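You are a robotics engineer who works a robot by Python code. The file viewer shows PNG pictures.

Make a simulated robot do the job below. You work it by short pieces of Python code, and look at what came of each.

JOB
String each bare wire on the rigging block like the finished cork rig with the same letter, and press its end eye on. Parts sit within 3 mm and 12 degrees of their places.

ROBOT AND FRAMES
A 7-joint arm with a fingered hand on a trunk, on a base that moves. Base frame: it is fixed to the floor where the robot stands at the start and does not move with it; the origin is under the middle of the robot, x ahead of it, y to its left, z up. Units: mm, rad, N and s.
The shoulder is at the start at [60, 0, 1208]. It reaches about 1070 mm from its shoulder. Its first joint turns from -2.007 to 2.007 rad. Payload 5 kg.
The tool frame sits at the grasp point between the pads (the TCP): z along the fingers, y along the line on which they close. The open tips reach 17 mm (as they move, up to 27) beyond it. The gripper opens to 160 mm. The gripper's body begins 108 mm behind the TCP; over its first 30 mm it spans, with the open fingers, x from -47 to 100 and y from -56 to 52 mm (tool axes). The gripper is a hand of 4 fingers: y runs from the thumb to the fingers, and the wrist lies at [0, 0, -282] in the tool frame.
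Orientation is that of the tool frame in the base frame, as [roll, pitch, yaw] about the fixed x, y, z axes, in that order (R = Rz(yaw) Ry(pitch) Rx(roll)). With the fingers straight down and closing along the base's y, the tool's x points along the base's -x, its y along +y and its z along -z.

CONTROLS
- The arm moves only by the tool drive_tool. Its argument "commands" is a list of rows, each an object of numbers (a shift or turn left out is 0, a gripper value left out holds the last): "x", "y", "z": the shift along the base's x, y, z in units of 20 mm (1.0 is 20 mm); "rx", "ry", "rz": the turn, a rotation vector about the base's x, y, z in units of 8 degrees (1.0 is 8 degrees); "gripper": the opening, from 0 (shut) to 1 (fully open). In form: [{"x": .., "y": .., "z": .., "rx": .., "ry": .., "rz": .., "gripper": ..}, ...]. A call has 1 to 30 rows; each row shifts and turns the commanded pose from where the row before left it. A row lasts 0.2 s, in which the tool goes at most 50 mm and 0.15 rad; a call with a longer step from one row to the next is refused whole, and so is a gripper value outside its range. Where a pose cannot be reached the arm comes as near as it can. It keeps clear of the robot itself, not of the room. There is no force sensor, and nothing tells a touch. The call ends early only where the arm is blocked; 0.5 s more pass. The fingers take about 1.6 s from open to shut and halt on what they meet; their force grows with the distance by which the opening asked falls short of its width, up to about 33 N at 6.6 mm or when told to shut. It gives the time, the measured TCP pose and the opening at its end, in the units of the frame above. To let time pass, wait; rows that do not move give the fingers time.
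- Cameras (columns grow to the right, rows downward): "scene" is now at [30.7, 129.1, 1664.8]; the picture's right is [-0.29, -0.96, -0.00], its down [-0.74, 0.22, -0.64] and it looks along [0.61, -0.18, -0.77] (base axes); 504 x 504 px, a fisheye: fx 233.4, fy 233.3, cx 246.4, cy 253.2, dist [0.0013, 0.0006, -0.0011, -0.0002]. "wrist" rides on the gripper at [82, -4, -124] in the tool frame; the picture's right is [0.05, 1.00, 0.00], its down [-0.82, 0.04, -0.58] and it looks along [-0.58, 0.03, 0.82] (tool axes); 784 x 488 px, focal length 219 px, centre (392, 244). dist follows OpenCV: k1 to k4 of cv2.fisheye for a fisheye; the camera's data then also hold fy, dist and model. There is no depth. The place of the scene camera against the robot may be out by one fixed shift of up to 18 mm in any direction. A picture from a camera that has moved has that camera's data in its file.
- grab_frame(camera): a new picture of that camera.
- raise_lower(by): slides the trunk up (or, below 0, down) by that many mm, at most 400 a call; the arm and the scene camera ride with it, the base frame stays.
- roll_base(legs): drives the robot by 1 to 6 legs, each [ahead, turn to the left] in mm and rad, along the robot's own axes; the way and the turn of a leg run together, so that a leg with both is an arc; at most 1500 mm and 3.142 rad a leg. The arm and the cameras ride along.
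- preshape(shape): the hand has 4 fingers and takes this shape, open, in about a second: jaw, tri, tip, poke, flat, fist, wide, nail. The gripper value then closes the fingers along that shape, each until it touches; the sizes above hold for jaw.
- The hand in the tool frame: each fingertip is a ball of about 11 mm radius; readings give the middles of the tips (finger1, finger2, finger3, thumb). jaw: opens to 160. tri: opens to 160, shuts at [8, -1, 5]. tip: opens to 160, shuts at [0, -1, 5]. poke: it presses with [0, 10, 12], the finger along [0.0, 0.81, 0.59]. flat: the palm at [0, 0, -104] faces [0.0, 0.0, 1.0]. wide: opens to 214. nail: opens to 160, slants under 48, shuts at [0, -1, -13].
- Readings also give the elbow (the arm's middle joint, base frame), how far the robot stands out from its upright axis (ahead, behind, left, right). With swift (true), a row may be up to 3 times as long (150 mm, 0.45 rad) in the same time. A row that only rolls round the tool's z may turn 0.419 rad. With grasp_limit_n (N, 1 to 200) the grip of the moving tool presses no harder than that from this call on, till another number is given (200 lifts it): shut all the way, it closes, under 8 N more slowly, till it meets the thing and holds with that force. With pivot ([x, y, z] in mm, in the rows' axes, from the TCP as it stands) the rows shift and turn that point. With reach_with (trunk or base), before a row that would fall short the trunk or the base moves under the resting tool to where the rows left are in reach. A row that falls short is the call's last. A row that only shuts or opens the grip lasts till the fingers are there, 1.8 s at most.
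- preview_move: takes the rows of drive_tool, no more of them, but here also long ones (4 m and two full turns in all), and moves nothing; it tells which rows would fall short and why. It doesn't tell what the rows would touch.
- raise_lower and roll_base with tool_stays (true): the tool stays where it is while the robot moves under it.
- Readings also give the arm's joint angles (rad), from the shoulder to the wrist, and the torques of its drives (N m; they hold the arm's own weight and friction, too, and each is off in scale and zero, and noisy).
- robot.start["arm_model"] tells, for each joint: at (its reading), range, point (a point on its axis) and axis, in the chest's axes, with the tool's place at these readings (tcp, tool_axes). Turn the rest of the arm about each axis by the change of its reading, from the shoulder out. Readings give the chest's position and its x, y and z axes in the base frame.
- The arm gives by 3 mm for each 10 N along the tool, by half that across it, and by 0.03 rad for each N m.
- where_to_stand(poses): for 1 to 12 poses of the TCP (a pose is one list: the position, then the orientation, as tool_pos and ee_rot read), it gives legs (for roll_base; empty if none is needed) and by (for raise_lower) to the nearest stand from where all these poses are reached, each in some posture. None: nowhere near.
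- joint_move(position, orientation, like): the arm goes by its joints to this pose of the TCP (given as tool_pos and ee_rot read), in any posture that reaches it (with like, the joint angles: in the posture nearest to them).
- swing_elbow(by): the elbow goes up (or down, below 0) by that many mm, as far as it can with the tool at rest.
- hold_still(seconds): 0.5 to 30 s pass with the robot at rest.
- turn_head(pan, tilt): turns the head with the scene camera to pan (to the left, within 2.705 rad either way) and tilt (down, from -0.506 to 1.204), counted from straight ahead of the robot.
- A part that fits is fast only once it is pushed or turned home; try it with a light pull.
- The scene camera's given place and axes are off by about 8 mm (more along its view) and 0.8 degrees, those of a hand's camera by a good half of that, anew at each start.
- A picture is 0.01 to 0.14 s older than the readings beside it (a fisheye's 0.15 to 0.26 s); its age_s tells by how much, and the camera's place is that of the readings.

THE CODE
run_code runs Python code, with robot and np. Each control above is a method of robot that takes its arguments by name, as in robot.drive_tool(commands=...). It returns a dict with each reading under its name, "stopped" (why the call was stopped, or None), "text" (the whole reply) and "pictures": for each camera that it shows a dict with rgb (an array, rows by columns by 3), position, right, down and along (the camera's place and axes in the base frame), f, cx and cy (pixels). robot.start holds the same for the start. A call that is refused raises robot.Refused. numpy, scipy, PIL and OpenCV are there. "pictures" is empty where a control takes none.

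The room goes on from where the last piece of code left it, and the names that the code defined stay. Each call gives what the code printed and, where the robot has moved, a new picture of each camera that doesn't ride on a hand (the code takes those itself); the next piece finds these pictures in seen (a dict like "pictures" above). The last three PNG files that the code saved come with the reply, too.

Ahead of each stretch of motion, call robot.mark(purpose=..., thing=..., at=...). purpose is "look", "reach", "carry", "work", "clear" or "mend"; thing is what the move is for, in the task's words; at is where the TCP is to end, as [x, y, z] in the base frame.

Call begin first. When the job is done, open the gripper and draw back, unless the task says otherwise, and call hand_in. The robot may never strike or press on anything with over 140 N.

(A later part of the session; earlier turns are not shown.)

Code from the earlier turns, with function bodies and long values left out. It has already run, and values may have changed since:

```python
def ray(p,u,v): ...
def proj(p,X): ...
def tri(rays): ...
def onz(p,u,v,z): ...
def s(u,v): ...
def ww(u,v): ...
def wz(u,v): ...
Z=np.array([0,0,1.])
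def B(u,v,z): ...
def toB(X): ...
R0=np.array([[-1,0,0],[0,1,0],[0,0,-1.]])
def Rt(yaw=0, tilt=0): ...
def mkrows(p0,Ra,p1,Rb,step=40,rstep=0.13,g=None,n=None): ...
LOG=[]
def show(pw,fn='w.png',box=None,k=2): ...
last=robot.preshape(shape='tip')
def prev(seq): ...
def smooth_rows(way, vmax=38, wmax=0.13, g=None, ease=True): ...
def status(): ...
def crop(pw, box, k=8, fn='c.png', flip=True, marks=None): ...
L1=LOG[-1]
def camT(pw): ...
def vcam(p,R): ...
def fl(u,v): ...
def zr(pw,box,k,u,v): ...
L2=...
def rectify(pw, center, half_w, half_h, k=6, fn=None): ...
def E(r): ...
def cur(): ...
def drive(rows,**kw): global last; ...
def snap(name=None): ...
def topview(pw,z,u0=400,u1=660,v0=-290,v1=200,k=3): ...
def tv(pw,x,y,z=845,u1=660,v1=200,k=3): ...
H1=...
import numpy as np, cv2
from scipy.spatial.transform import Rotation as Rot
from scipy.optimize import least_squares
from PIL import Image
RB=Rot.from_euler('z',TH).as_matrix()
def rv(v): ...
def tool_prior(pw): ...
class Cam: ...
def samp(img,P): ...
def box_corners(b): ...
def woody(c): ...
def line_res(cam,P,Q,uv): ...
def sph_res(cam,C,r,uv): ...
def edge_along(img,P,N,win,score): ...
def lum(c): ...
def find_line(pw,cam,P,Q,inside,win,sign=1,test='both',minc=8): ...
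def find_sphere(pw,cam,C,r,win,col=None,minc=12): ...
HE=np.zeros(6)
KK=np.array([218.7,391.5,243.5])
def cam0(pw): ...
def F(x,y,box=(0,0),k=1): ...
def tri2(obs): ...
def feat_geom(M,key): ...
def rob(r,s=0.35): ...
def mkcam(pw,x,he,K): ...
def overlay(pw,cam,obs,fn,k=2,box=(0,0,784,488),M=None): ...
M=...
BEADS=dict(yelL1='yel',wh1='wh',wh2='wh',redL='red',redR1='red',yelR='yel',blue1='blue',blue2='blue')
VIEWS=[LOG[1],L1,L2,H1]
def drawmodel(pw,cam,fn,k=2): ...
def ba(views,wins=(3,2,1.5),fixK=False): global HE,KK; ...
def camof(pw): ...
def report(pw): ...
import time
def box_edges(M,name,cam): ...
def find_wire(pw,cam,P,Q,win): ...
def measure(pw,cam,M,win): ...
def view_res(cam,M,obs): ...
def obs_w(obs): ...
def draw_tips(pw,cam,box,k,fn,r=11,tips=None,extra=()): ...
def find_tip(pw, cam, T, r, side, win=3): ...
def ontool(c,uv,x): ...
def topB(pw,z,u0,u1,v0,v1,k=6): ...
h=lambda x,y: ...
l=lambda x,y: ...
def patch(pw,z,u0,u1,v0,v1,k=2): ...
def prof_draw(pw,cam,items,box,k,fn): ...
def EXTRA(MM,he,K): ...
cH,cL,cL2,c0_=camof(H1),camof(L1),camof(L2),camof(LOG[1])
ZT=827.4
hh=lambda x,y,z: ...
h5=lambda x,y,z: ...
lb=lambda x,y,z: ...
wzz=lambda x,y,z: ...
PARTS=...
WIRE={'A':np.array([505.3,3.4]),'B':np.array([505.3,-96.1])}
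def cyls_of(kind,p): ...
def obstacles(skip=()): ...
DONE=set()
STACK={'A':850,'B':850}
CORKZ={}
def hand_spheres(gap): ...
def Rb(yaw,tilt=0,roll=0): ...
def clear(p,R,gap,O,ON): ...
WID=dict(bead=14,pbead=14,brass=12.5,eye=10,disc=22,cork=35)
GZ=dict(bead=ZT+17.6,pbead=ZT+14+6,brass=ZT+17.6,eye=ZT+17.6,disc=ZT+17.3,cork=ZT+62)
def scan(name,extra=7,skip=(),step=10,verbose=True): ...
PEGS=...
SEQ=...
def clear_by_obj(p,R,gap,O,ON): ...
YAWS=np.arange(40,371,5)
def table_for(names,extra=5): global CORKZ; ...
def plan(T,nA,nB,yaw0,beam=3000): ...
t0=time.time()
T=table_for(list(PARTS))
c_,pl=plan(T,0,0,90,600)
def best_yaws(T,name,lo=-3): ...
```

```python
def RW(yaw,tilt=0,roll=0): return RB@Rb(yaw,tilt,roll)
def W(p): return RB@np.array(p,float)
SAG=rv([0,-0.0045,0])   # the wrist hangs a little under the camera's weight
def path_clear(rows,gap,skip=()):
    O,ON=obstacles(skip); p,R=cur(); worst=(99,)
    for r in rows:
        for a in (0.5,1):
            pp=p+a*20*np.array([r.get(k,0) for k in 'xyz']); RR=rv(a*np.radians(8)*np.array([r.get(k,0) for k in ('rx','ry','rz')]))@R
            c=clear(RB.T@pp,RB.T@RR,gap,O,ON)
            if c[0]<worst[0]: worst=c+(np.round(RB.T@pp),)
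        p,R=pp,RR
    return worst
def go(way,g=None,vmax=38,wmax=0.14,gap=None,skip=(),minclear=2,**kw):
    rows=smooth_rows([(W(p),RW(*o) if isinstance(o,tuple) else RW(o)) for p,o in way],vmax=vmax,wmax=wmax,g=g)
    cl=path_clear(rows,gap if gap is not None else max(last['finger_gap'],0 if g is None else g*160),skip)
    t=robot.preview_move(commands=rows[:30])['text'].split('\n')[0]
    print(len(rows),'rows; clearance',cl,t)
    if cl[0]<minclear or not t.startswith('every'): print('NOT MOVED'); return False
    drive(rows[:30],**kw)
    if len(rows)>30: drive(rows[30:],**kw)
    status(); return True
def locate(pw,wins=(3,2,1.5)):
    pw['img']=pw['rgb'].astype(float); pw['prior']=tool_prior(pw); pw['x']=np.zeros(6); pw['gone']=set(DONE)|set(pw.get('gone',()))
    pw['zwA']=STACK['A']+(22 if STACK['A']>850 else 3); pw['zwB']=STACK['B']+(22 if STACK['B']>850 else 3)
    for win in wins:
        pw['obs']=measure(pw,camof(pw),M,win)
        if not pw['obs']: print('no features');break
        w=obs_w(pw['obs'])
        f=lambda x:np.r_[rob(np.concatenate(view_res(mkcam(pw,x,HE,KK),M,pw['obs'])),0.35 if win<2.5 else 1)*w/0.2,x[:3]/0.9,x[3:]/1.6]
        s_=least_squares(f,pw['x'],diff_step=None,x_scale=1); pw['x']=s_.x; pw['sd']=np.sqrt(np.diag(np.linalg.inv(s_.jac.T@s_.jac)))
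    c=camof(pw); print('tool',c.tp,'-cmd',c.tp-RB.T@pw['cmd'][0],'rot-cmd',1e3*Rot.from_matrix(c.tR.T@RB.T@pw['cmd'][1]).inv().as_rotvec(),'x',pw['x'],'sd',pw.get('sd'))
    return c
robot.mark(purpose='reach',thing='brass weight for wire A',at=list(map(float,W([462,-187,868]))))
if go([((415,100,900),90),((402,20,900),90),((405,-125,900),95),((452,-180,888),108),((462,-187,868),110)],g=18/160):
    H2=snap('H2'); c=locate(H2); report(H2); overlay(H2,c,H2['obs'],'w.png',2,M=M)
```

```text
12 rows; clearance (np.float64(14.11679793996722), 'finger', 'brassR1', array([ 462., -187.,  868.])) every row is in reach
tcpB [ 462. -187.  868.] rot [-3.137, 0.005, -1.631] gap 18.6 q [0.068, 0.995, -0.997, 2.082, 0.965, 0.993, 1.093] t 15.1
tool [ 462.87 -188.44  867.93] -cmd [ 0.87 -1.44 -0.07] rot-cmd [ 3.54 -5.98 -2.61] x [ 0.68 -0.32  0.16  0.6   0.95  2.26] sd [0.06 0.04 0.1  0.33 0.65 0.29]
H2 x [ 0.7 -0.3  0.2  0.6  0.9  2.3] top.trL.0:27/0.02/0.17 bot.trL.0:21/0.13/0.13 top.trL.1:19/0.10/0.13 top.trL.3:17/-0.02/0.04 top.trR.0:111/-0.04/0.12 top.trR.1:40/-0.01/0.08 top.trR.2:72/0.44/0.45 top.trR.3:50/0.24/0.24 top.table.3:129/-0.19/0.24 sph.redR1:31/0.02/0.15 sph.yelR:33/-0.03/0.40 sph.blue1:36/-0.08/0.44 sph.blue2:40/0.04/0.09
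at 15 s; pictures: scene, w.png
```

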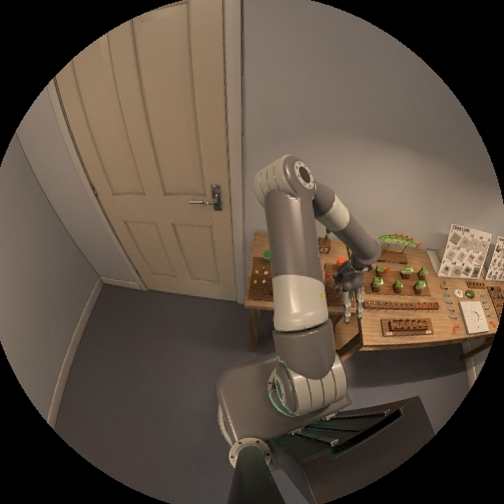

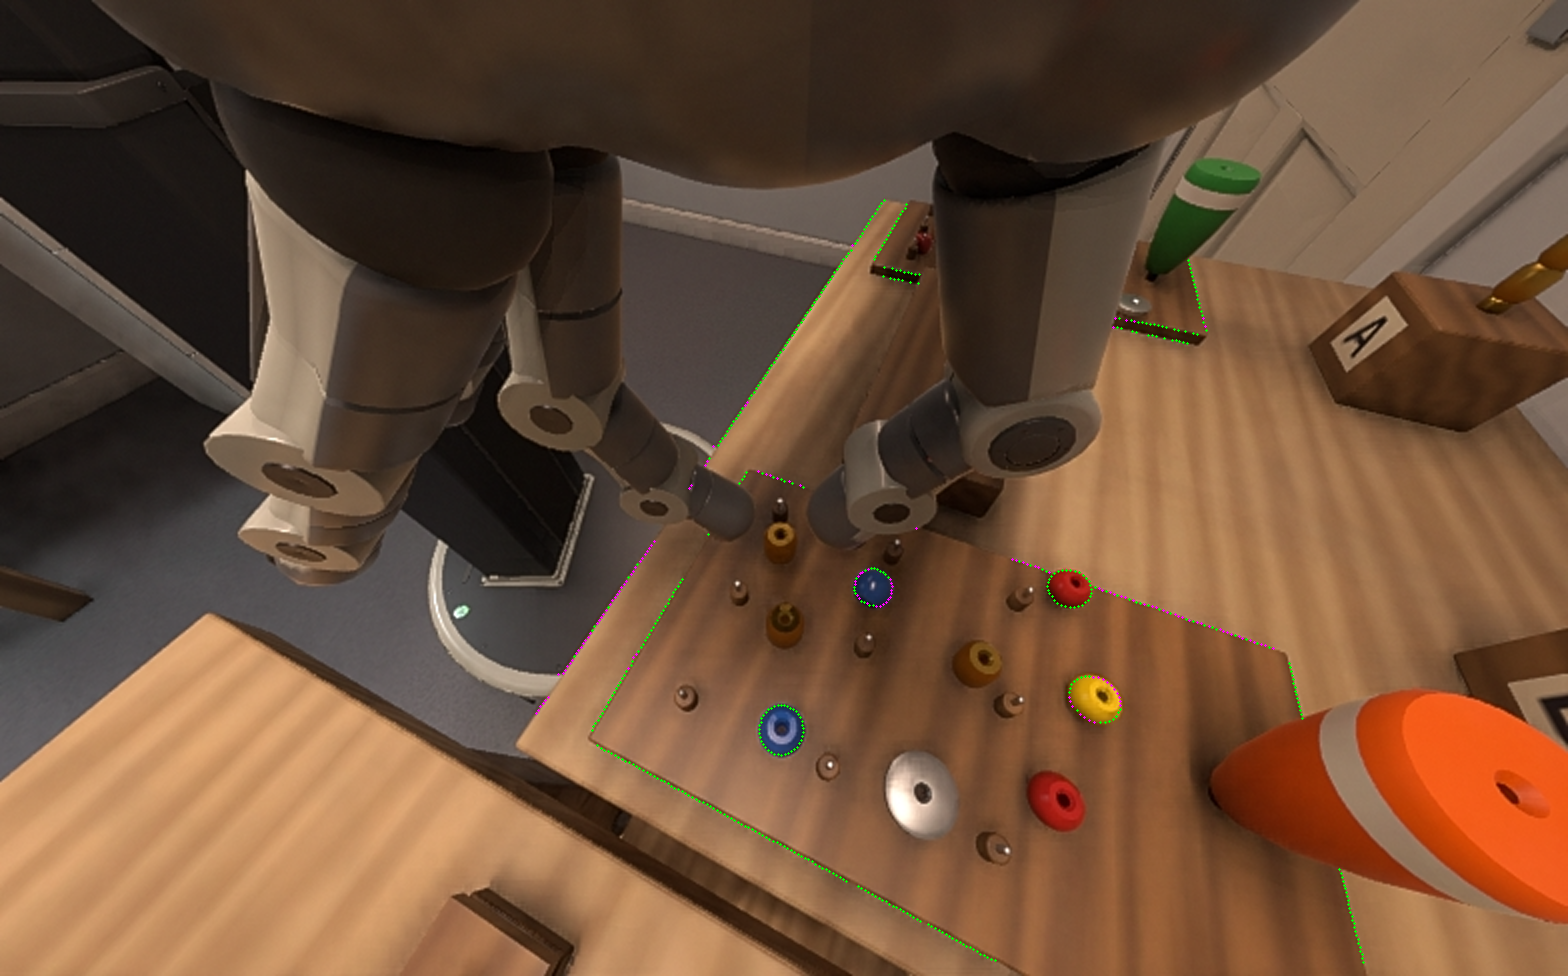

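```python
print(last['fingertips'])
M['redR2']=np.array([569.4,-232.7,833.5]);BEADS['redR2']='red'
VIEWS.append(H2); sd=ba(VIEWS,(2.5,1.5,1.5))
for k in M: print(k,M[k],sd[0][k])
print(HE,sd[1],KK,sd[2])
for q in VIEWS: report(q)
crop(H2,(330,230,580,440),6,'a.png')
Image.fromarray(np.hstack([crop(H2,(420,278,452,310),16,None),crop(L1,(488,260,520,292),16,None),crop(LOG[1],(351,186,383,218),16,None)])).save('b.png')
```

```text
[[29.2, 124.6, -15.4], [-0.7, 20.8, 6.1], [-29.2, 125.2, -14.1], [-0.2, -21.0, 3.9]]
trL [541.16 120.    -4.62 109.66  61.28 827.58] [0.63 0.67 1.79 0.22 0.14 0.73]
trR [ 539.43 -212.62   -4.89  109.62   61.3   827.6 ] [0.58 0.52 1.7  0.22 0.13 0.73]
blk [503. -46.  -0.  35.  85. 842.] [15. 15. 15. 15. 15. 15.]
table [637.63 -24.82  -4.18 230.84 260.84 820.55] [10.26  9.26  1.58 10.26  9.24  0.74]
wA [504.86   3.64 505.24   3.24] [1.33 0.94 1.18 0.92]
wB [505.2  -95.97 505.17 -96.14] [0.87 0.56 0.9  0.55]
rb [6.95] [0.1]
yelL1 [555.99 158.21 843.13] [0.78 0.84 0.91]
wh1 [555.17 117.95 843.84] [0.73 0.71 0.87]
wh2 [515.78 121.4  837.24] [0.65 0.71 0.85]
redL [461.14  90.8  834.57] [0.57 0.66 1.04]
redR1 [ 570.87 -160.52  834.44] [0.6  0.53 0.74]
yelR [ 577.16 -200.87  839.12] [0.97 0.78 1.48]
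blue1 [ 501.15 -190.55  836.64] [0.55 0.51 0.73]
blue2 [ 487.41 -247.17  835.5 ] [0.58 0.53 0.74]
tip0 [-0.07 90.66  6.05] [0.28 0.3  0.32]
tip1 [ -0.24 -92.92   4.14] [0.27 0.3  0.32]
tip2 [-0.06 23.    6.2 ] [0.37 0.25 0.53]
tip3 [  0.15 -25.5    4.13] [0.36 0.24 0.52]
redR2 [ 569.56 -232.78  833.07] [0.78 0.59 1.17]
[ 0.39  0.44 -0.51  7.4  -5.3   8.71] [0.36 0.33 0.47 1.08 1.29 1.49] [218.66 391.33 243.46] [0.26 0.2  0.24]
tip x [-0.3 -0.1 -0.2  1.2 -0.7 -0.5] top.trL.1:8/0.15/0.22 top.trL.2:13/-0.09/0.09 top.trR.1:12/-0.06/0.11 top.trR.2:22/-0.12/0.13 wire.wA:15/-0.02/0.18 wire.wB:21/0.01/0.09 sph.yelL1:10/-0.07/0.11 sph.wh1:10/0.07/0.17 sph.wh2:10/-0.05/0.21 sph.redL:10/0.00/0.11 sph.redR1:12/-0.04/0.07 sph.yelR:12/0.13/0.24 sph.blue1:12/-0.07/0.08 sph.blue2:12/-0.06/0.07 sph.redR2:12/-0.03/0.06
L1 x [ 0.5  0.3  0.4 -0.6  1.2 -0.3] top.trL.0:26/-0.05/0.10 bot.trL.0:21/-0.10/0.22 top.trL.1:19/-0.02/0.09 top.trL.2:24/-0.07/0.10 top.trL.3:27/0.14/0.14 bot.trL.3:34/-0.08/0.09 top.trR.0:49/0.20/0.20 top.trR.1:24/0.19/0.22 top.trR.3:58/0.07/0.11 bot.trR.3:60/-0.12/0.14 top.table.0:74/-0.24/0.25 wire.wA:83/-0.03/0.10 wire.wB:114/-0.01/0.10 sph.yelL1:10/-0.05/0.09 sph.wh1:11/0.11/0.17 sph.wh2:13/-0.05/0.24 sph.redR1:14/-0.01/0.08 sph.blue1:21/-0.07/0.15 sph.blue2:20/0.01/0.15
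L2 x [-0.5  0.5  0.3 -0.   0.2  0.3] top.trL.1:23/0.03/0.17 top.trL.2:13/-0.03/0.05 top.table.0:52/-0.00/0.06
H1 x [ 0.4 -0.4 -0.1 -0.1 -0.5 -0.6] top.trL.1:57/-0.00/0.04 top.trL.2:79/0.05/0.13 top.trL.3:59/0.05/0.19 top.table.3:108/-0.03/0.13 sph.yelL1:29/-0.07/0.16 sph.wh1:32/0.06/0.10 sph.wh2:34/0.05/0.18 sph.redL:36/-0.01/0.14
H2 x [ 0.3  0.  -0.1  0.8 -0.2  1.1] top.trL.0:28/0.10/0.17 bot.trL.0:22/-0.03/0.12 top.trL.1:19/0.03/0.13 top.trL.3:17/-0.01/0.05 top.trR.0:111/-0.09/0.13 top.trR.1:41/0.01/0.12 top.trR.2:74/0.04/0.13 top.trR.3:50/0.04/0.08 top.table.0:103/0.11/0.14 top.table.3:129/0.02/0.09 sph.redR1:31/0.01/0.06 sph.yelR:34/-0.05/0.09 sph.blue1:37/0.05/0.15 sph.blue2:40/-0.02/0.04 sph.redR2:35/0.06/0.07
at 15 s; pictures: a.png, b.png
```

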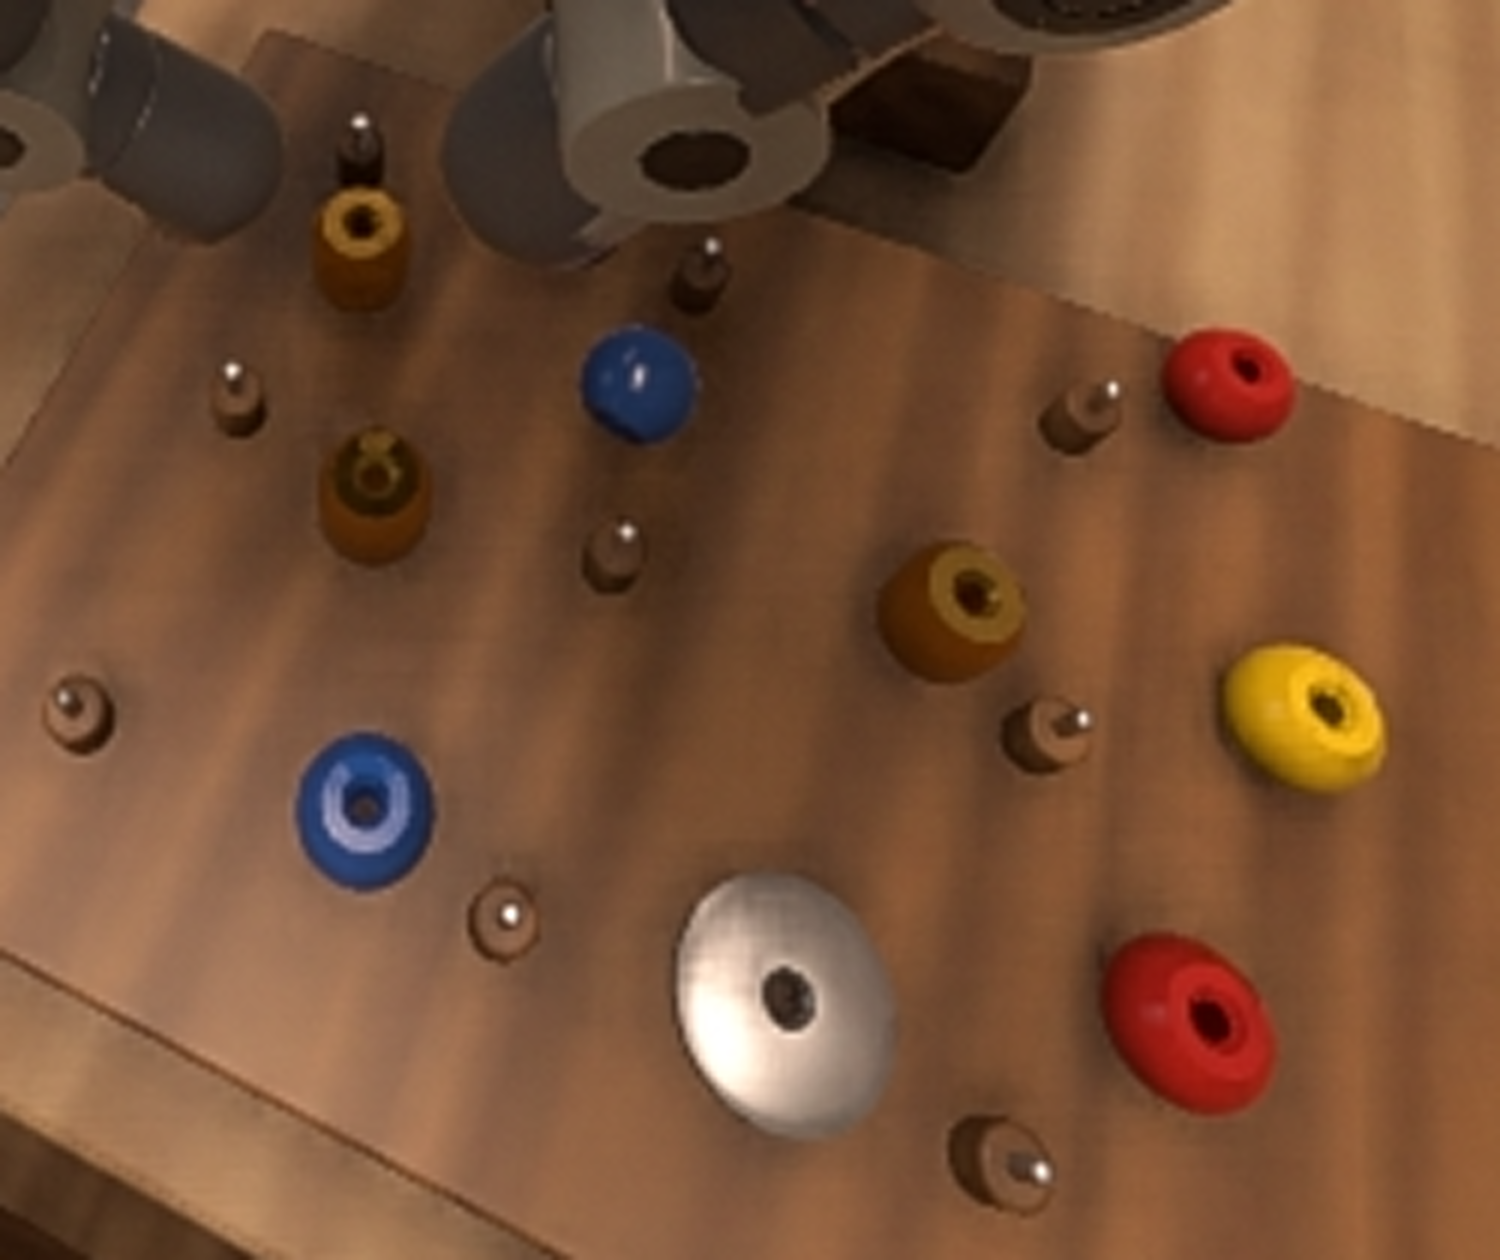

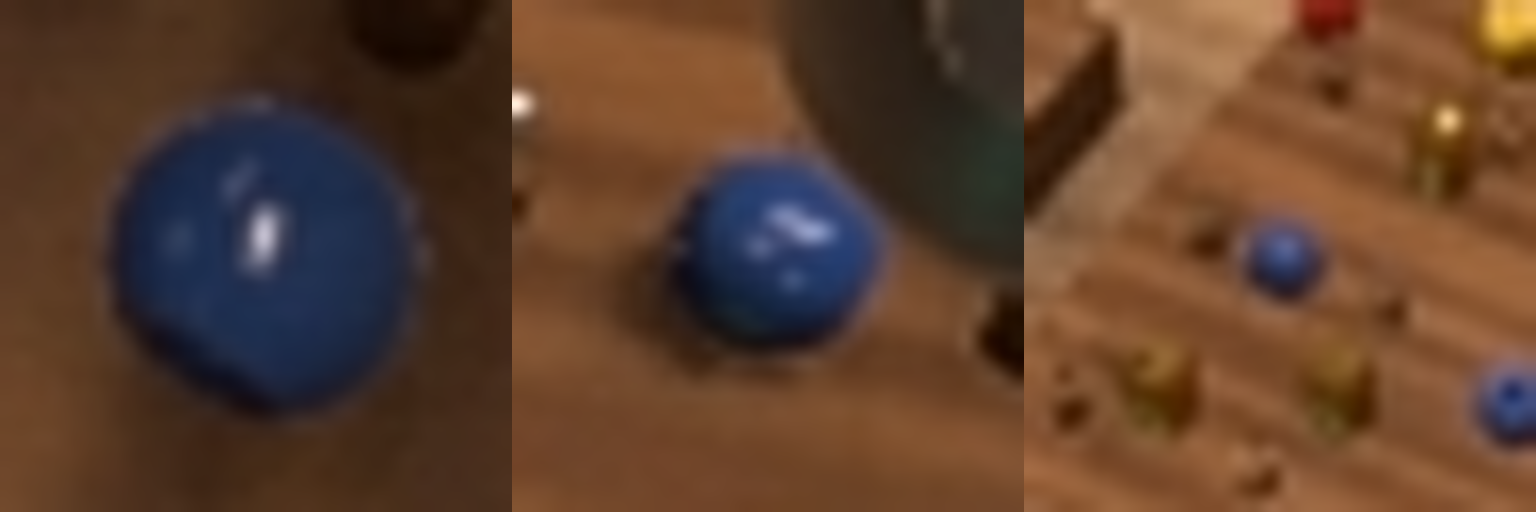

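```python
src5=r'''
def prof(kind,par=None):
    P=SHAPE[kind] if par is None else par
    if kind in('bead','brass'):
        h,R,r0,rh=P; z=np.linspace(-h/2,h/2,9); r=np.sqrt(R*R-(R*R-r0*r0)*(2*z/h)**2)
        return dict(out=np.c_[z,r],top=np.array([[h/2,r0]]),hole=np.array([[h/2,rh]]))
    if kind=='disc':
        h,R,t,rh=P
        return dict(out=np.array([[h/2-t,R],[h/2,R]]),hole=np.array([[h/2,rh]]))
    if kind=='cork':
        h,R,r0,rt=P; z=np.array([0,5,12,20,30,40,48,54,57.5,60])/60*h-h/2; r=r0+(R-r0)*np.array([0,.2,.42,.62,.8,.93,.99,1,.95,.75]); r[-1]=rt
        return dict(out=np.c_[z,r],top=np.array([[h/2,rt]]),hole=np.array([[h/2,2.6]]))
    if kind=='eye':
        h,R,r0,_=P
        return dict(out=np.array([[-h/2,R],[0,R*.98],[h*.25,r0],[h*.42,r0*.6]]))
SHAPE=dict(bead=[12,7,4.4,2.3],brass=[16,6.1,4.7,2.3],disc=[5,10.8,2,2.3],cork=[60,17.5,6,14.5],eye=[15,5,4.4,0])
_t=np.linspace(0,2*np.pi,72,endpoint=False)
def rings(pr_,C,ax):
    ax=ax/np.linalg.norm(ax); a=np.cross(ax,[0.31,0.83,0.1]);a/=np.linalg.norm(a);b=np.cross(ax,a)
    return (C+pr_[:,0,None,None]*ax+pr_[:,1,None,None]*(np.cos(_t)[:,None]*a+np.sin(_t)[:,None]*b)).reshape(-1,3)
def outline(cam,pr_,C,ax,step=1.3):
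    uv=cam.pr(rings(pr_,C,ax)).astype(np.float32); H=cv2.convexHull(uv)[:,0].astype(float); H=np.vstack([H,H[:1]])
    s=np.r_[0,np.cumsum(np.linalg.norm(np.diff(H,axis=0),axis=1))]; n=max(10,int(s[-1]/step)); ss=np.linspace(0,s[-1],n,endpoint=False)
    P=np.c_[np.interp(ss,s,H[:,0]),np.interp(ss,s,H[:,1])]; T=np.roll(P,-1,0)-np.roll(P,1,0); N=np.c_[T[:,1],-T[:,0]]; N/=np.linalg.norm(N,axis=1,keepdims=True)
    N*=np.sign(((P-P.mean(0))*N).sum(1))[:,None]
    return P,N
def col_edge(img,P,N,win):
    t=np.arange(-win-1,win+1.01,0.25); c=samp(img,P[:,None]+t[None,:,None]*N[:,None]); c=np.sqrt(c+4)*18
    d=c[:,4:]-c[:,:-4]; g=np.sqrt((d**2).sum(-1)+2*((d-d.mean(-1,keepdims=True))**2).sum(-1)); tt=t[2:-2]
    gs=g*(1-0.25*(tt/win)**2); gs[:,np.abs(tt)>win]=-1; i=gs.argmax(1); k=np.arange(len(P)); gm=g[k,i]
    w=np.clip(g-0.6*gm[:,None],0,None)*(np.abs(tt[None]-tt[i][:,None])<=1.0); off=(w*tt).sum(1)/(w.sum(1)+1e-9)
    return P+off[:,None]*N,gm,off
def part_obs(pw,cam,kind,C,ax,win,par=None,excl=None,use=('out','top','hole')):
    obs=[]
    for key,pr_ in prof(kind,par).items():
        if key not in use: continue
        if key!='out' and (cam.o-C)@ax<0.3*np.linalg.norm(cam.o-C): continue
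        P,N=outline(cam,pr_,C,ax); w=win if key=='out' else min(win,1.25)
        p,g,off=col_edge(pw['img'],P,N,w); ok=(g>9)&(np.abs(off)<w-0.05)&(p[:,0]>2)&(p[:,0]<781)&(p[:,1]>2)&(p[:,1]<485)
        if excl is not None: ok&=~excl(p,N)
        obs.append((key,p[ok],N[ok]))
    return obs
def part_res(cam,kind,C,ax,obs,par=None):
    pf=prof(kind,par); out=[]
    for key,p,N in obs:
        uv=cam.pr(rings(pf[key],C,ax)); r=(p*N).sum(1)-(N@uv.T).max(1)
        if key=='hole' and len(r): r=r-0.7*r.mean()
        out.append(r)
    return np.concatenate(out)
def fit_part(pw,cam,kind,C0,ax0=(0,0,1),sd=(5,5,0.1),sda=0.002,wins=(3,2,1.5,1.25),excl=None,use=('out','top','hole'),start=None):
    C0=np.array(C0,float);ax0=np.array(ax0,float);ax0/=np.linalg.norm(ax0); e1=np.cross(ax0,[0,1,.01]);e1/=np.linalg.norm(e1);e2=np.cross(ax0,e1)
    x=np.zeros(5)
    if start is not None: x[:3]=start-C0
    un=lambda x:(C0+x[:3],(ax0+x[3]*e1+x[4]*e2)/np.linalg.norm(ax0+x[3]*e1+x[4]*e2))
    for win in wins:
        obs=part_obs(pw,cam,kind,*un(x),win,excl=excl,use=use if win<2.5 else ('out',))
        s=least_squares(lambda x:np.r_[rob(part_res(cam,kind,*un(x),obs),0.4 if win<2 else 1)/0.5,x[:3]/np.array(sd),x[3:]/sda],x); x=s.x
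    r=part_res(cam,kind,*un(x),obs)
    return un(x)+(np.median(np.abs(r)),len(r))
def draw_parts(pw,cam,items,box,k,fn=None,pts=(),side=True):
    im0=crop(pw,box,k,None); im=im0.copy()
    def dot(p,col,r=1): cv2.circle(im,(int(round((783-p[0]-box[0]+.5)*k-.5)),int(round((487-p[1]-box[1]+.5)*k-.5))),r,col,-1)
    for kind,C,ax in items:
        for key,pr_ in prof(kind).items():
            for p in outline(cam,pr_,np.array(C,float),np.array(ax,float),1.0)[0]: dot(p,(0,255,255))
    for X,col in pts: dot(cam.pr(X),col,2)
    if side: im=np.hstack([im0,im])
    if fn: Image.fromarray(im).save(fn)
    return im
def boxat(cam,X,w,h=None):
    p=cam.pr(X); h=h or w; x=int(np.clip(783-p[0]-w/2,0,784-w));y=int(np.clip(487-p[1]-h/2,0,488-h)); return (x,y,x+w,y+h)
'''
open('vis5.py','w').write(src5); exec(src5)
ZT=827.6
c2=camof(H2); k6=lambda x,y,z:c2.onz(F(x,y,(330,230),6),z)
init={'brassR1':k6(362,222,ZT+16),'brassR2':k6(376,472,ZT+16),'brassR3':k6(976,593,ZT+16),'blue2':k6(366,800,ZT+12),'redR1':k6(1246,368,ZT+12),'redR2':k6(1211,1018,ZT+12),'yelR':k6(1329,707,ZT+12),'discR':k6(789,997,ZT+5)}
print([k6(*p,ZT+13.6)[:2] for p in [(360,122),(233,371),(68,698),(712,246),(627,532),(510,914),(1112,388),(1083,719),(1041,1171)]])
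HH=dict(bead=12,pbead=12,brass=16,disc=5,eye=15,cork=60)
fits={}
for n,p in init.items():
    kind=PARTS[n][0]; C0=np.r_[p[:2],ZT+HH[kind]/2]
    fits[n]=(kind,)+fit_part(H2,c2,kind,C0); print(n,p[:2],fits[n][1:])
# shape parameters
for kind in ('bead','brass'):
    ns=[n for n in fits if fits[n][0]==kind]; par=np.array(SHAPE[kind],float); Cs=np.array([fits[n][1][:2] for n in ns])
    for it in range(3):
        ob=[part_obs(H2,c2,kind,np.r_[C,ZT+par[0]/2],Z,1.25,par) for C in Cs]
        s_=least_squares(lambda x:np.r_[np.concatenate([rob(part_res(c2,kind,np.r_[x[4+2*i:6+2*i],ZT+x[0]/2],Z,ob[i],x[:4])) for i in range(len(ns))])],np.r_[par,Cs.ravel()])
        par=s_.x[:4];Cs=s_.x[4:].reshape(-1,2)
    print(kind,par,Cs)
draw_parts(H2,c2,[f[:3] for f in fits.values()],(360,240,570,430),7,'a.png',side=False)
```

```text
[array([ 454.72, -170.64]), array([ 454.7 , -210.54]), array([ 454.84, -250.34]), array([ 504.56, -170.75]), array([ 504.56, -210.75]), array([ 504.24, -250.72]), array([ 554.49, -171.  ]), array([ 554.45, -211.03]), array([ 554.21, -250.93])]
brassR1 [ 461.65 -186.46] (array([ 461.72, -186.43,  835.62]), array([-0.,  0.,  1.]), np.float64(0.4677543432446214), 81)
brassR2 [ 475.86 -216.17] (array([ 476.24, -217.24,  835.61]), array([-0.,  0.,  1.]), np.float64(0.6098313420025647), 82)
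brassR3 [ 541.51 -203.24] (array([ 541.51, -203.56,  835.63]), array([0., 0., 1.]), np.float64(0.4866977882667669), 96)
blue2 [ 487.47 -246.86] (array([ 487.48, -247.03,  833.64]), array([-0.,  0.,  1.]), np.float64(0.3087249210288405), 109)
redR1 [ 570.45 -160.7 ] (array([ 571.12, -160.19,  833.6 ]), array([0., 0., 1.]), np.float64(0.17667309225001493), 85)
redR2 [ 568.67 -232.93] (array([ 569.23, -232.96,  833.65]), array([0., 0., 1.]), np.float64(0.274142436404361), 119)
yelR [ 579.51 -199.01] (array([ 580.02, -198.54,  833.62]), array([-0., -0.,  1.]), np.float64(0.22792804333334696), 102)
discR [ 532.88 -245.86] (array([ 532.81, -246.04,  830.08]), array([0., 0., 1.]), np.float64(0.22171049853181302), 118)
bead [11.89  7.17  4.57  2.57] [[ 487.47 -247.  ]
 [ 571.15 -160.12]
 [ 569.3  -232.85]
 [ 580.13 -198.54]]
brass [17.03  6.75  5.01  2.58] [[ 461.73 -186.9 ]
 [ 476.03 -216.77]
 [ 541.16 -203.75]]
at 15 s; pictures: a.png
```

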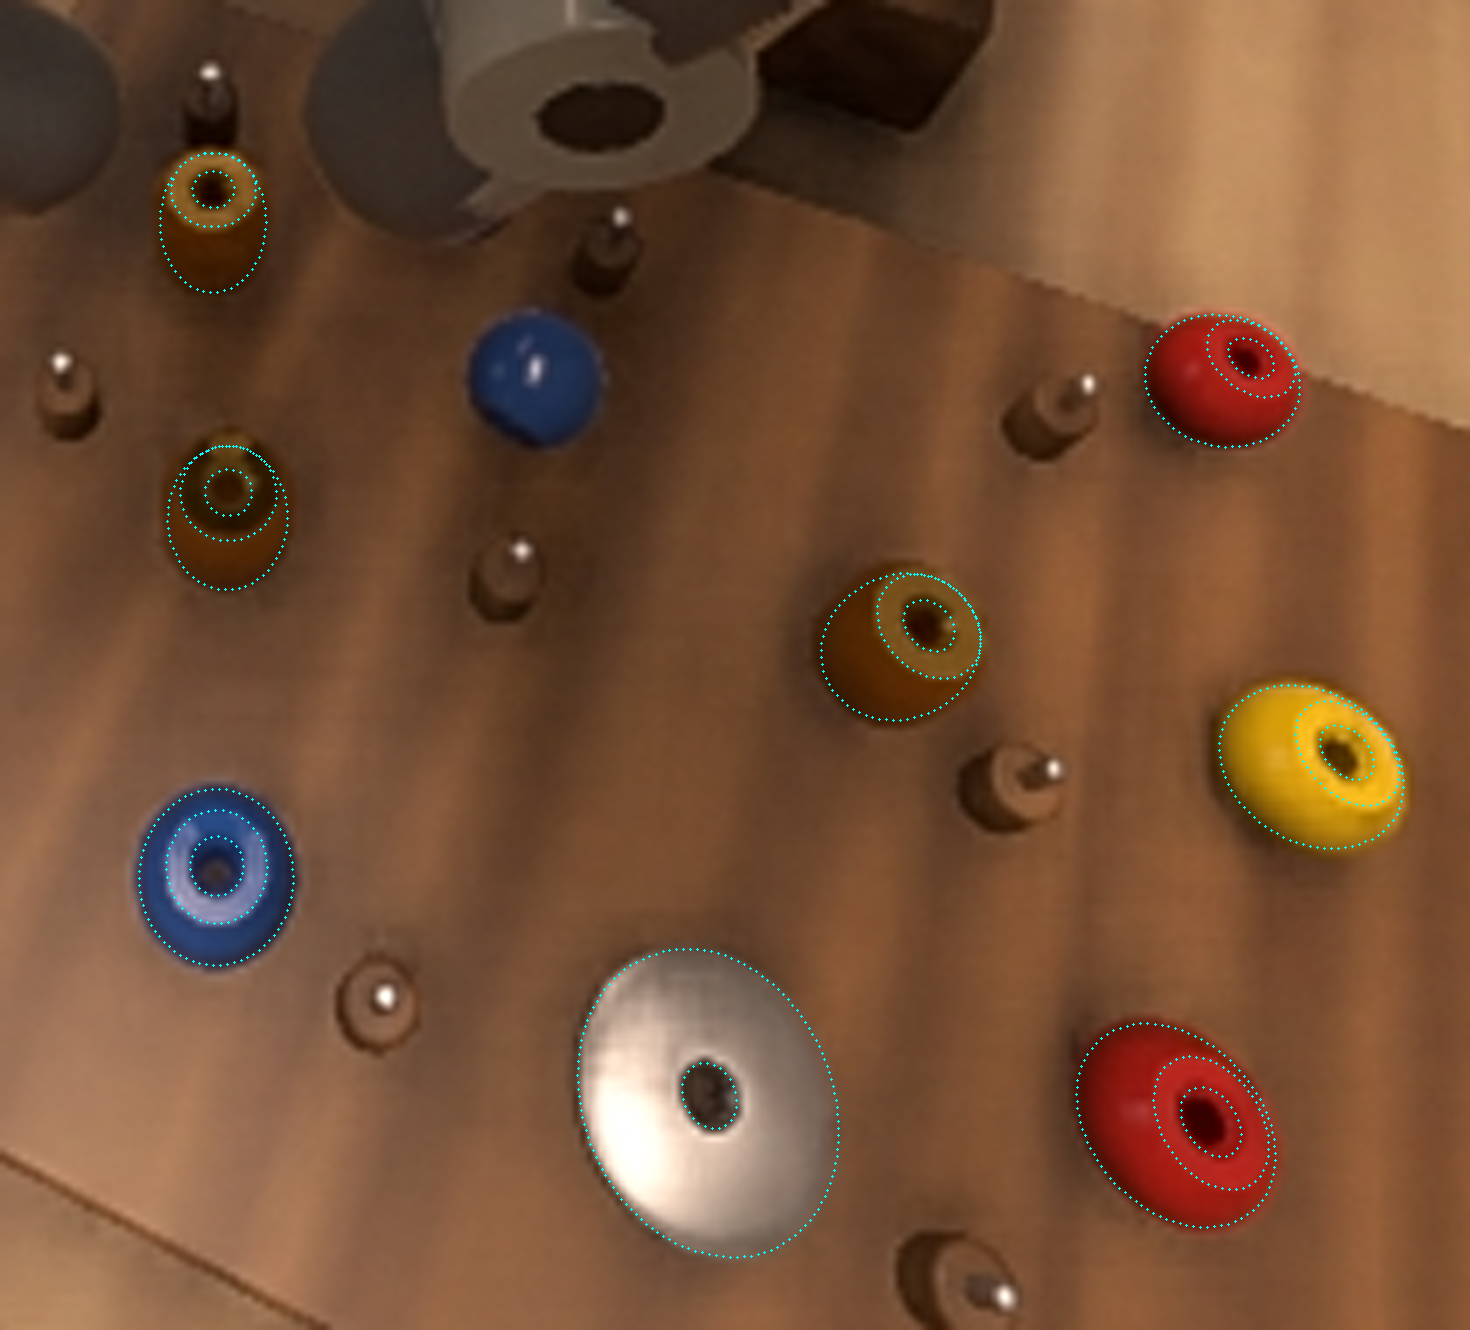

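```python
SHAPE['bead']=[12,7.05,4.5,2.5];SHAPE['brass']=[16.2,6.55,5.0,2.5];SHAPE['disc']=[5,10.95,2,2.5];WID['brass']=13
src6=r'''
CODES=['out','top','hole']
def pk(name):
    k=PARTS[name][0]; return 'bead' if k=='pbead' else k
def partC(M,name):
    k=PARTS[name][0]; return np.r_[M[name][:2],M['trL'][5]+HH[k]/2+(M['ped'][0] if k in('pbead','cork') else 0)]
def hand_hides(pw,cam,X,pad=2):
    S,N=hand_spheres(pw['gap']); S=S[[n in('finger','thumb','splay') for n in N]]
    C=cam.tp+S[:,:3]@cam.tR.T-cam.o; L=np.linalg.norm(C,axis=1)
    d=np.atleast_2d(X); ang=np.arccos(np.clip(d@(C/L[:,None]).T,-1,1))
    return (ang<np.arcsin(np.clip((S[:,3]+pad)/L,0,1))).any(1)
_measure_lines=measure
def measure(pw,cam,M,win):
    obs=_measure_lines(pw,cam,M,win)
    for k in list(obs):
        if k[0] in('top','bot','wire'):
            o=obs[k]; o=o[~hand_hides(pw,cam,cam.ray(o),1)&(o[:,1]<393)] if pw['gap']<60 else o
            if len(o)>=6: obs[k]=o
            else: del obs[k]
    for name in MAPPED:
        if name in pw.get('gone',()): continue
        C=partC(M,name)
        if cam.depth(C)<30: continue
        c=cam.pr(C)
        if not(12<c[0]<770 and 12<c[1]<385) or np.linalg.norm(C-cam.o)>330: continue
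        ob=part_obs(pw,cam,pk(name),C,Z,min(win,2),excl=lambda p,N:hand_hides(pw,cam,cam.ray(p),1),use=('out','top','hole') if win<2.5 else ('out',))
        n0=len(outline(cam,prof(pk(name))['out'],C,Z)[0])
        if len(ob[0][1])<0.55*n0: continue
        obs[('part',name)]=np.vstack([np.c_[p,N,np.full(len(p),CODES.index(k))] for k,p,N in ob])
    return obs
def view_res(cam,M,obs):
    out=[]
    for k,uv in obs.items():
        if k[0]=='part':
            r=part_res(cam,pk(k[1]),partC(M,k[1]),Z,[(c,uv[uv[:,4]==i,:2],uv[uv[:,4]==i,2:4]) for i,c in enumerate(CODES) if (uv[:,4]==i).any()])
        elif k[0]=='pt': r=(cam.pr(M[k[1]])-uv).ravel()
        else: r=line_res(cam,*feat_geom(M,k),uv)
        out.append(r)
    return out
'''
open('vis6.py','w').write(src6); exec(src6)
BEADS={}
for n in fits: PARTS[n]=(PARTS[n][0],fits[n][1].copy())
PARTS['blue1']=('bead',np.array([502.3,-191,834.6]))
for n in ['yelL1','wh1','wh2','redL','redR1','yelR','blue1','blue2','redR2','rb','blk']: M.pop(n,None)
BOXES=['trL','trR','table']
MAPPED=['yelL1','wh1','wh2','redL','redR1','yelR','blue2','redR2','brassR1','brassR2','brassR3','discR','discL']
for n in MAPPED: M[n]=PARTS[n][1][:2].copy()
M['ped']=np.array([8.])
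LOG[1]['gap']=160
t0=time.time();sd=ba(VIEWS,(2,1.5));print(time.time()-t0)
for k in M: print(k,M[k],sd[0][k])
print(HE,sd[1],KK,sd[2])
for q in VIEWS: report(q)
def pinch(pw,win=3):
    c=camof(pw); out=[]
    g=pw['gap']/2
    for T,r,sg in ((np.array([0,g+11,6.1]),11.15,-1),(np.array([0,-g-13,4.1]),13,1)):
        x=T[:2].copy()
        for w in (win,1.5):
            p_=find_tip(pw,c,np.r_[x,T[2]],r,sg,w)
            if len(p_)<6: break
            x=least_squares(lambda x:np.r_[rob(sph_res(c,c.tp+c.tR@np.r_[x,T[2]],r,p_))/.4,(x-T[:2])/1.0],x).x
        out.append(x)
    f_,t_=out; return np.array([(f_[0]+t_[0])/2,(f_[1]-11.15+t_[1]+13)/2]),f_[1]-11.15-t_[1]-13,f_,t_
print(pinch(H1),pinch(H2),camof(H2).tp)
```

```text
17.088701248168945
trL [541.11 119.9   -4.6  109.59  61.23 827.63] [0.62 0.66 1.84 0.22 0.14 0.72]
trR [ 539.21 -212.51   -5.36  109.55   61.25  827.62] [0.59 0.54 1.78 0.22 0.13 0.72]
table [643.04  -9.89  -4.63 236.22 275.69 820.53] [10.26  9.26  1.69 10.26  9.24  0.73]
wA [504.35   3.32 504.47   2.92] [1.79 1.19 1.64 1.17]
wB [504.72 -95.97 504.59 -96.12] [1.03 0.58 1.05 0.57]
tip0 [-0.07 90.68  6.04] [0.28 0.31 0.32]
tip1 [ -0.25 -92.9    4.15] [0.27 0.3  0.32]
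tip2 [-0.06 23.02  6.2 ] [0.37 0.25 0.53]
tip3 [  0.15 -25.48   4.12] [0.36 0.24 0.52]
yelL1 [552.84 154.91] [1.11 1.13]
wh1 [552.72 116.33] [1.08 0.82]
wh2 [516.97 122.6 ] [0.63 0.67]
redL [461.13  90.73] [0.57 0.64]
redR1 [ 570.91 -160.16] [0.6  0.55]
yelR [ 579.83 -198.5 ] [0.62 0.56]
blue2 [ 487.33 -246.93] [0.61 0.56]
redR2 [ 569.03 -232.8 ] [0.63 0.57]
brassR1 [ 461.43 -186.58] [0.56 0.53]
brassR2 [ 475.93 -216.7 ] [0.59 0.54]
brassR3 [ 541.22 -203.4 ] [0.6  0.55]
discR [ 532.6  -245.91] [0.62 0.57]
discL [606.34  72.  ] [0.66 0.63]
ped [14.13] [1.53]
[ 0.34  0.46 -0.49  7.41 -5.31  8.74] [0.37 0.33 0.47 1.08 1.32 1.56] [218.61 391.32 243.49] [0.26 0.21 0.25]
tip x [ 0.   0.2  0.3  0.7 -0.2  0.3] top.trL.1:9/0.12/0.16 top.trL.2:13/0.01/0.05 top.trR.1:12/-0.02/0.14 top.trR.2:22/0.01/0.09 wire.wA:12/0.04/0.15 wire.wB:20/0.05/0.11
L1 x [ 0.5  0.4  0.2 -0.3  1.  -0.8] top.trL.0:26/-0.04/0.08 bot.trL.0:21/-0.10/0.24 top.trL.1:19/-0.04/0.08 top.trL.2:24/-0.07/0.10 top.trL.3:26/0.13/0.13 bot.trL.3:34/-0.08/0.11 top.trR.0:49/0.11/0.13 top.trR.1:23/0.17/0.17 top.trR.3:57/0.14/0.15 bot.trR.3:60/-0.08/0.11 top.table.0:74/-0.33/0.34 wire.wA:82/-0.02/0.09 wire.wB:115/0.00/0.09 part.blue2:61/-0.10/0.43 part.brassR1:63/-0.00/0.19 part.brassR2:58/-0.04/0.34
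L2 x [-0.5  0.3  0.1 -0.1  0.2  0.3] top.trL.1:23/0.03/0.17 top.trL.2:14/-0.03/0.06 top.table.0:52/0.01/0.06
H1 x [ 0.4 -0.5 -0.1  0.1 -0.3 -0.6] top.trL.1:57/0.02/0.05 top.trL.2:73/0.03/0.13 top.trL.3:57/0.03/0.17 top.table.3:104/-0.01/0.11 part.yelL1:71/-0.04/0.20 part.wh1:90/0.03/0.19 part.wh2:79/0.19/0.31 part.redL:97/0.00/0.12 part.discL:110/-0.34/0.36
H2 x [ 0.2  0.2 -0.2  0.9 -0.1  0.7] top.trL.0:21/0.08/0.11 bot.trL.0:16/-0.07/0.12 top.trL.1:19/-0.02/0.11 top.trL.3:17/-0.02/0.05 top.trR.0:110/-0.04/0.12 top.trR.1:41/0.00/0.13 top.trR.2:73/0.01/0.13 top.trR.3:49/-0.02/0.08 top.table.0:103/0.10/0.13 top.table.3:126/0.04/0.11 part.redR1:88/-0.14/0.22 part.yelR:108/0.09/0.21 part.blue2:113/0.21/0.21 part.redR2:127/0.16/0.20 part.brassR1:84/0.16/0.23 part.brassR2:93/0.22/0.41 part.brassR3:108/0.14/0.26 part.discR:121/-0.32/0.32
(array([ 0.08, -0.2 ]), np.float64(24.553927541001997), array([-0.07, 23.22]), array([  0.22, -25.48])) (array([-0.1 ,  0.29]), np.float64(18.784210876883016), array([ 0.08, 20.83]), array([ -0.27, -22.1 ])) [ 462.35 -187.95  867.54]
at 15 s; pictures: none, as the robot has not moved
```

```python
M['ped'][0]=8; M['yelL1']=np.array([556.7,159.0]);M['wh1']=np.array([556.5,118.7])
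_EX=EXTRA
def EXTRA(MM,he,K): return _EX(MM,he,K)+[(MM['ped']-8)/0.05]
for n in MAPPED: PARTS[n]=(PARTS[n][0],partC(M,n))
PEGS=[(u,v) for u in (456,505.7,555.8) for v in (78.9,118.8,158.7)]+[(u,v) for u in (454.6,504.3,554.2) for v in (-170.6,-210.6,-250.5)]
def shift(deltas,g=None,**kw):
    # one row for each delta (bench frame, mm)
    rows=[]
    for d in deltas:
        r=dict(zip('xyz',map(float,W(d)/20)))
        if g is not None: r['gripper']=float(g)
        rows.append(r)
    drive(rows,**kw)
def look(name,**kw):
    pw=snap(name); pw.update(kw); c=locate(pw); return pw,c
c=camof(H2); tgt=np.r_[M['brassR1'],ZT+17.7]; d=tgt-c.tp
robot.mark(purpose='reach',thing='brass weight for wire A',at=list(map(float,W(tgt))))
shift([(d[0],d[1],d[2]*0.2),(0,0,d[2]*0.4),(0,0,d[2]*0.3),(0,0,d[2]*0.1)])
pw,c=look('g1'); report(pw)
C,ax,e,n=fit_part(pw,c,'brass',PARTS['brassR1'][1],excl=lambda p,N:hand_hides(pw,c,c.ray(p),0.5))
print('part',C,e,n,'in tool',c.tR.T@(C-c.tp),'pinch',pinch(pw),last['fingertips'])
draw_parts(pw,c,[('brass',C,ax)],boxat(c,C,80),9,'a.png')
```

```text
tool [ 462.47 -185.98  846.63] -cmd [ 1.38 -0.35  0.87] rot-cmd [ 6.55 -3.33  1.05] x [ 0.32  0.5   0.28  0.16  0.07 -0.75] sd [0.04 0.03 0.06 0.27 0.44 0.25]
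g1 x [ 0.3  0.5  0.3  0.2  0.1 -0.8] top.trL.0:13/0.01/0.11 bot.trL.0:13/-0.08/0.17 top.trL.1:18/-0.02/0.11 top.trL.3:13/-0.04/0.07 top.trR.0:110/-0.03/0.11 top.trR.1:40/-0.01/0.11 top.trR.2:81/-0.06/0.13 top.trR.3:61/-0.07/0.13 top.table.0:101/0.10/0.14 top.table.3:124/0.02/0.08 part.redR1:98/-0.16/0.24 part.yelR:123/0.03/0.24 part.blue2:131/0.22/0.23 part.redR2:149/0.17/0.23 part.brassR1:95/0.04/0.29 part.brassR2:98/0.15/0.47 part.brassR3:128/0.17/0.27 part.discR:142/-0.32/0.33
part [ 461.36 -186.3   835.63] 0.24664187046079178 93 in tool [-0.03  1.23 10.99] pinch (array([-0.43, -0.3 ]), np.float64(18.544080977009656), array([-0.89, 20.13]), array([  0.03, -22.57])) [[29.2, 124.6, -15.4], [-0.7, 20.8, 6.1], [-29.2, 125.2, -14.1], [-0.2, -21.0, 3.9]]
at 16 s; pictures: scene, a.png
```

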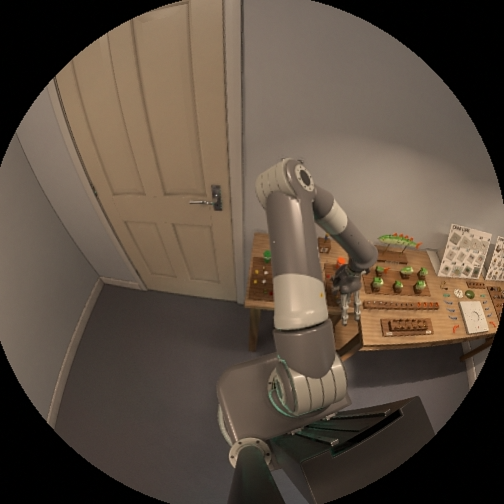

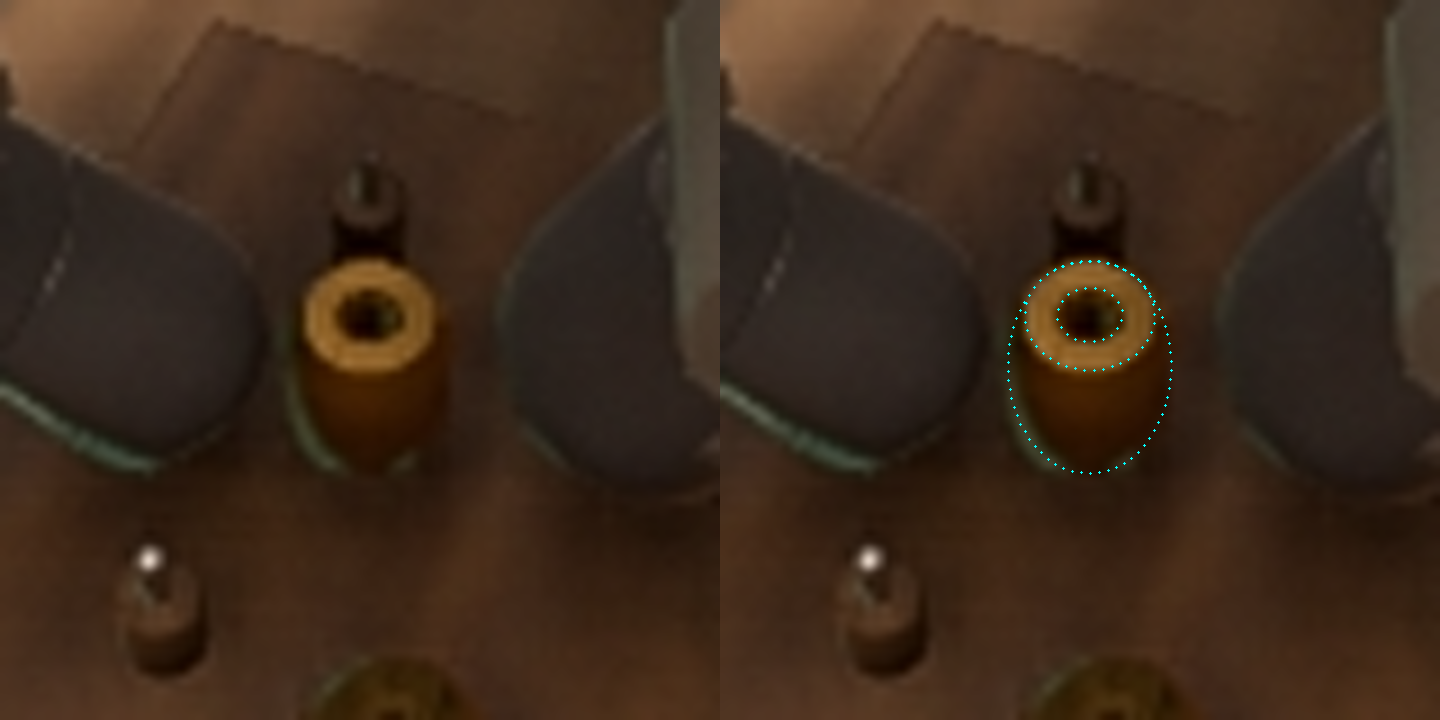

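```python
d=np.r_[C[:2],ZT+17.7]-c.tp; print(d)
drive([dict(zip('xyz',map(float,W(d)/20))),{},{'gripper':0.0}],grasp_limit_n=5)
print(last['finger_gap'],last['fingertips'],last['time'])
pw,c=look('g1c',gone={'brassR1'})
def inhand(pw,kind,T0,sdz=0.3,ax0=(0,0,-1),fn='a.png',w=80,sdxy=2,sda=0.15,wins=(3,2,1.5,1.25)):
    # fit the held part in the tool frame
    ct=Cam(np.zeros(3),np.eye(3),HE,KK)
    C,ax,e,n=fit_part(pw,ct,kind,T0,ax0,sd=(sdxy,sdxy,sdz),sda=sda,wins=wins,excl=lambda p,N:hand_hides(pw,ct,ct.ray(p),0.3))
    print('in hand',C,'axis',ax,'tilt deg',round(np.degrees(np.arccos(ax@np.array(ax0)/np.linalg.norm(ax0))),1),'res',round(e,2),n)
    if fn: draw_parts(pw,ct,[(kind,C,ax)],boxat(ct,C,w),720//w,fn)
    return C,ax
T0=c.tR.T@(C-c.tp); print(T0)
Th,axh=inhand(pw,'brass',T0)
```

```text
[-1.11 -0.33 -1.33]
10.5 [[29.2, 124.6, -15.4], [0.3, 15.8, 5.6], [-29.2, 125.2, -14.1], [-0.3, -18.7, 4.5]] 17.3
tool [ 462.66 -185.84  846.83] -cmd [2.68 0.12 2.39] rot-cmd [12.31 -2.21  0.09] x [ 1.01  0.63  0.7  -0.01 -0.83 -0.68] sd [0.04 0.03 0.06 0.27 0.45 0.25]
[ 0.02  1.52 11.18]
in hand [-0.38 -1.23 11.19] axis [ 0.07  0.02 -1.  ] tilt deg 3.9 res 0.21 80
at 17 s; pictures: scene, a.png
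```

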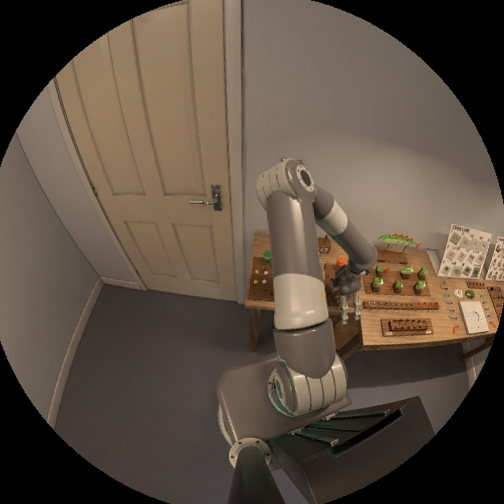

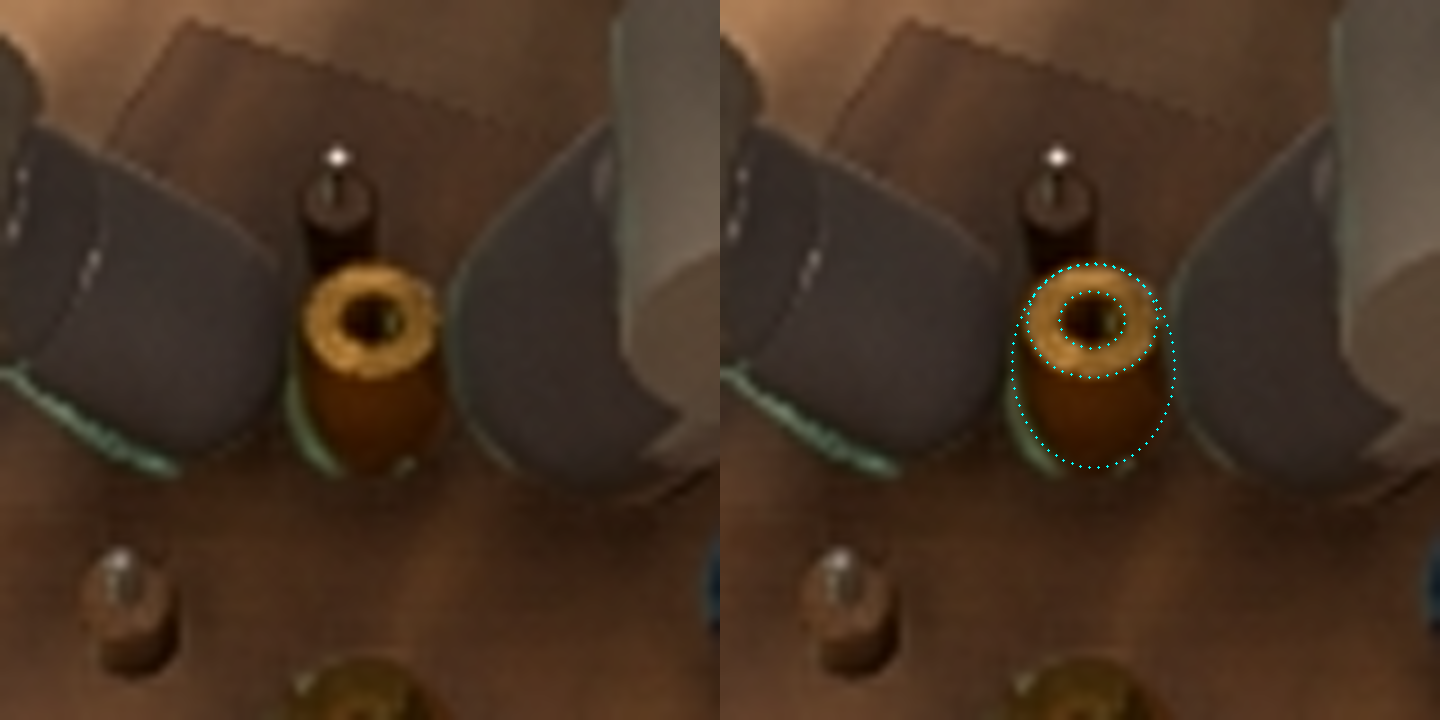

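```python
DONE.add('brassR1')
robot.mark(purpose='carry',thing='brass weight for wire A',at=list(map(float,W([504.5,3,1062]))))
shift([(0,0,4),(0,0,8),(0,0,14)])
print(last['finger_gap'],last['fingertips'])
pw,c=look('l1'); Th,axh=inhand(pw,'brass',Th)
```

```text
11.9 [[29.7, 106.0, -0.7], [-0.1, 13.5, 5.8], [-30.0, 105.2, -1.1], [0.1, -17.8, 4.5]]
tool [ 460.57 -185.01  870.56] -cmd [0.6  0.94 0.12] rot-cmd [ 6.32 -2.64  0.49] x [ 0.17  1.02  0.54  0.75 -1.4   0.72] sd [0.05 0.03 0.08 0.31 0.53 0.26]
in hand [-0.22 -1.06 11.09] axis [ 0.   -0.01 -1.  ] tilt deg 0.5 res 0.17 85
at 18 s; pictures: scene, a.png
```

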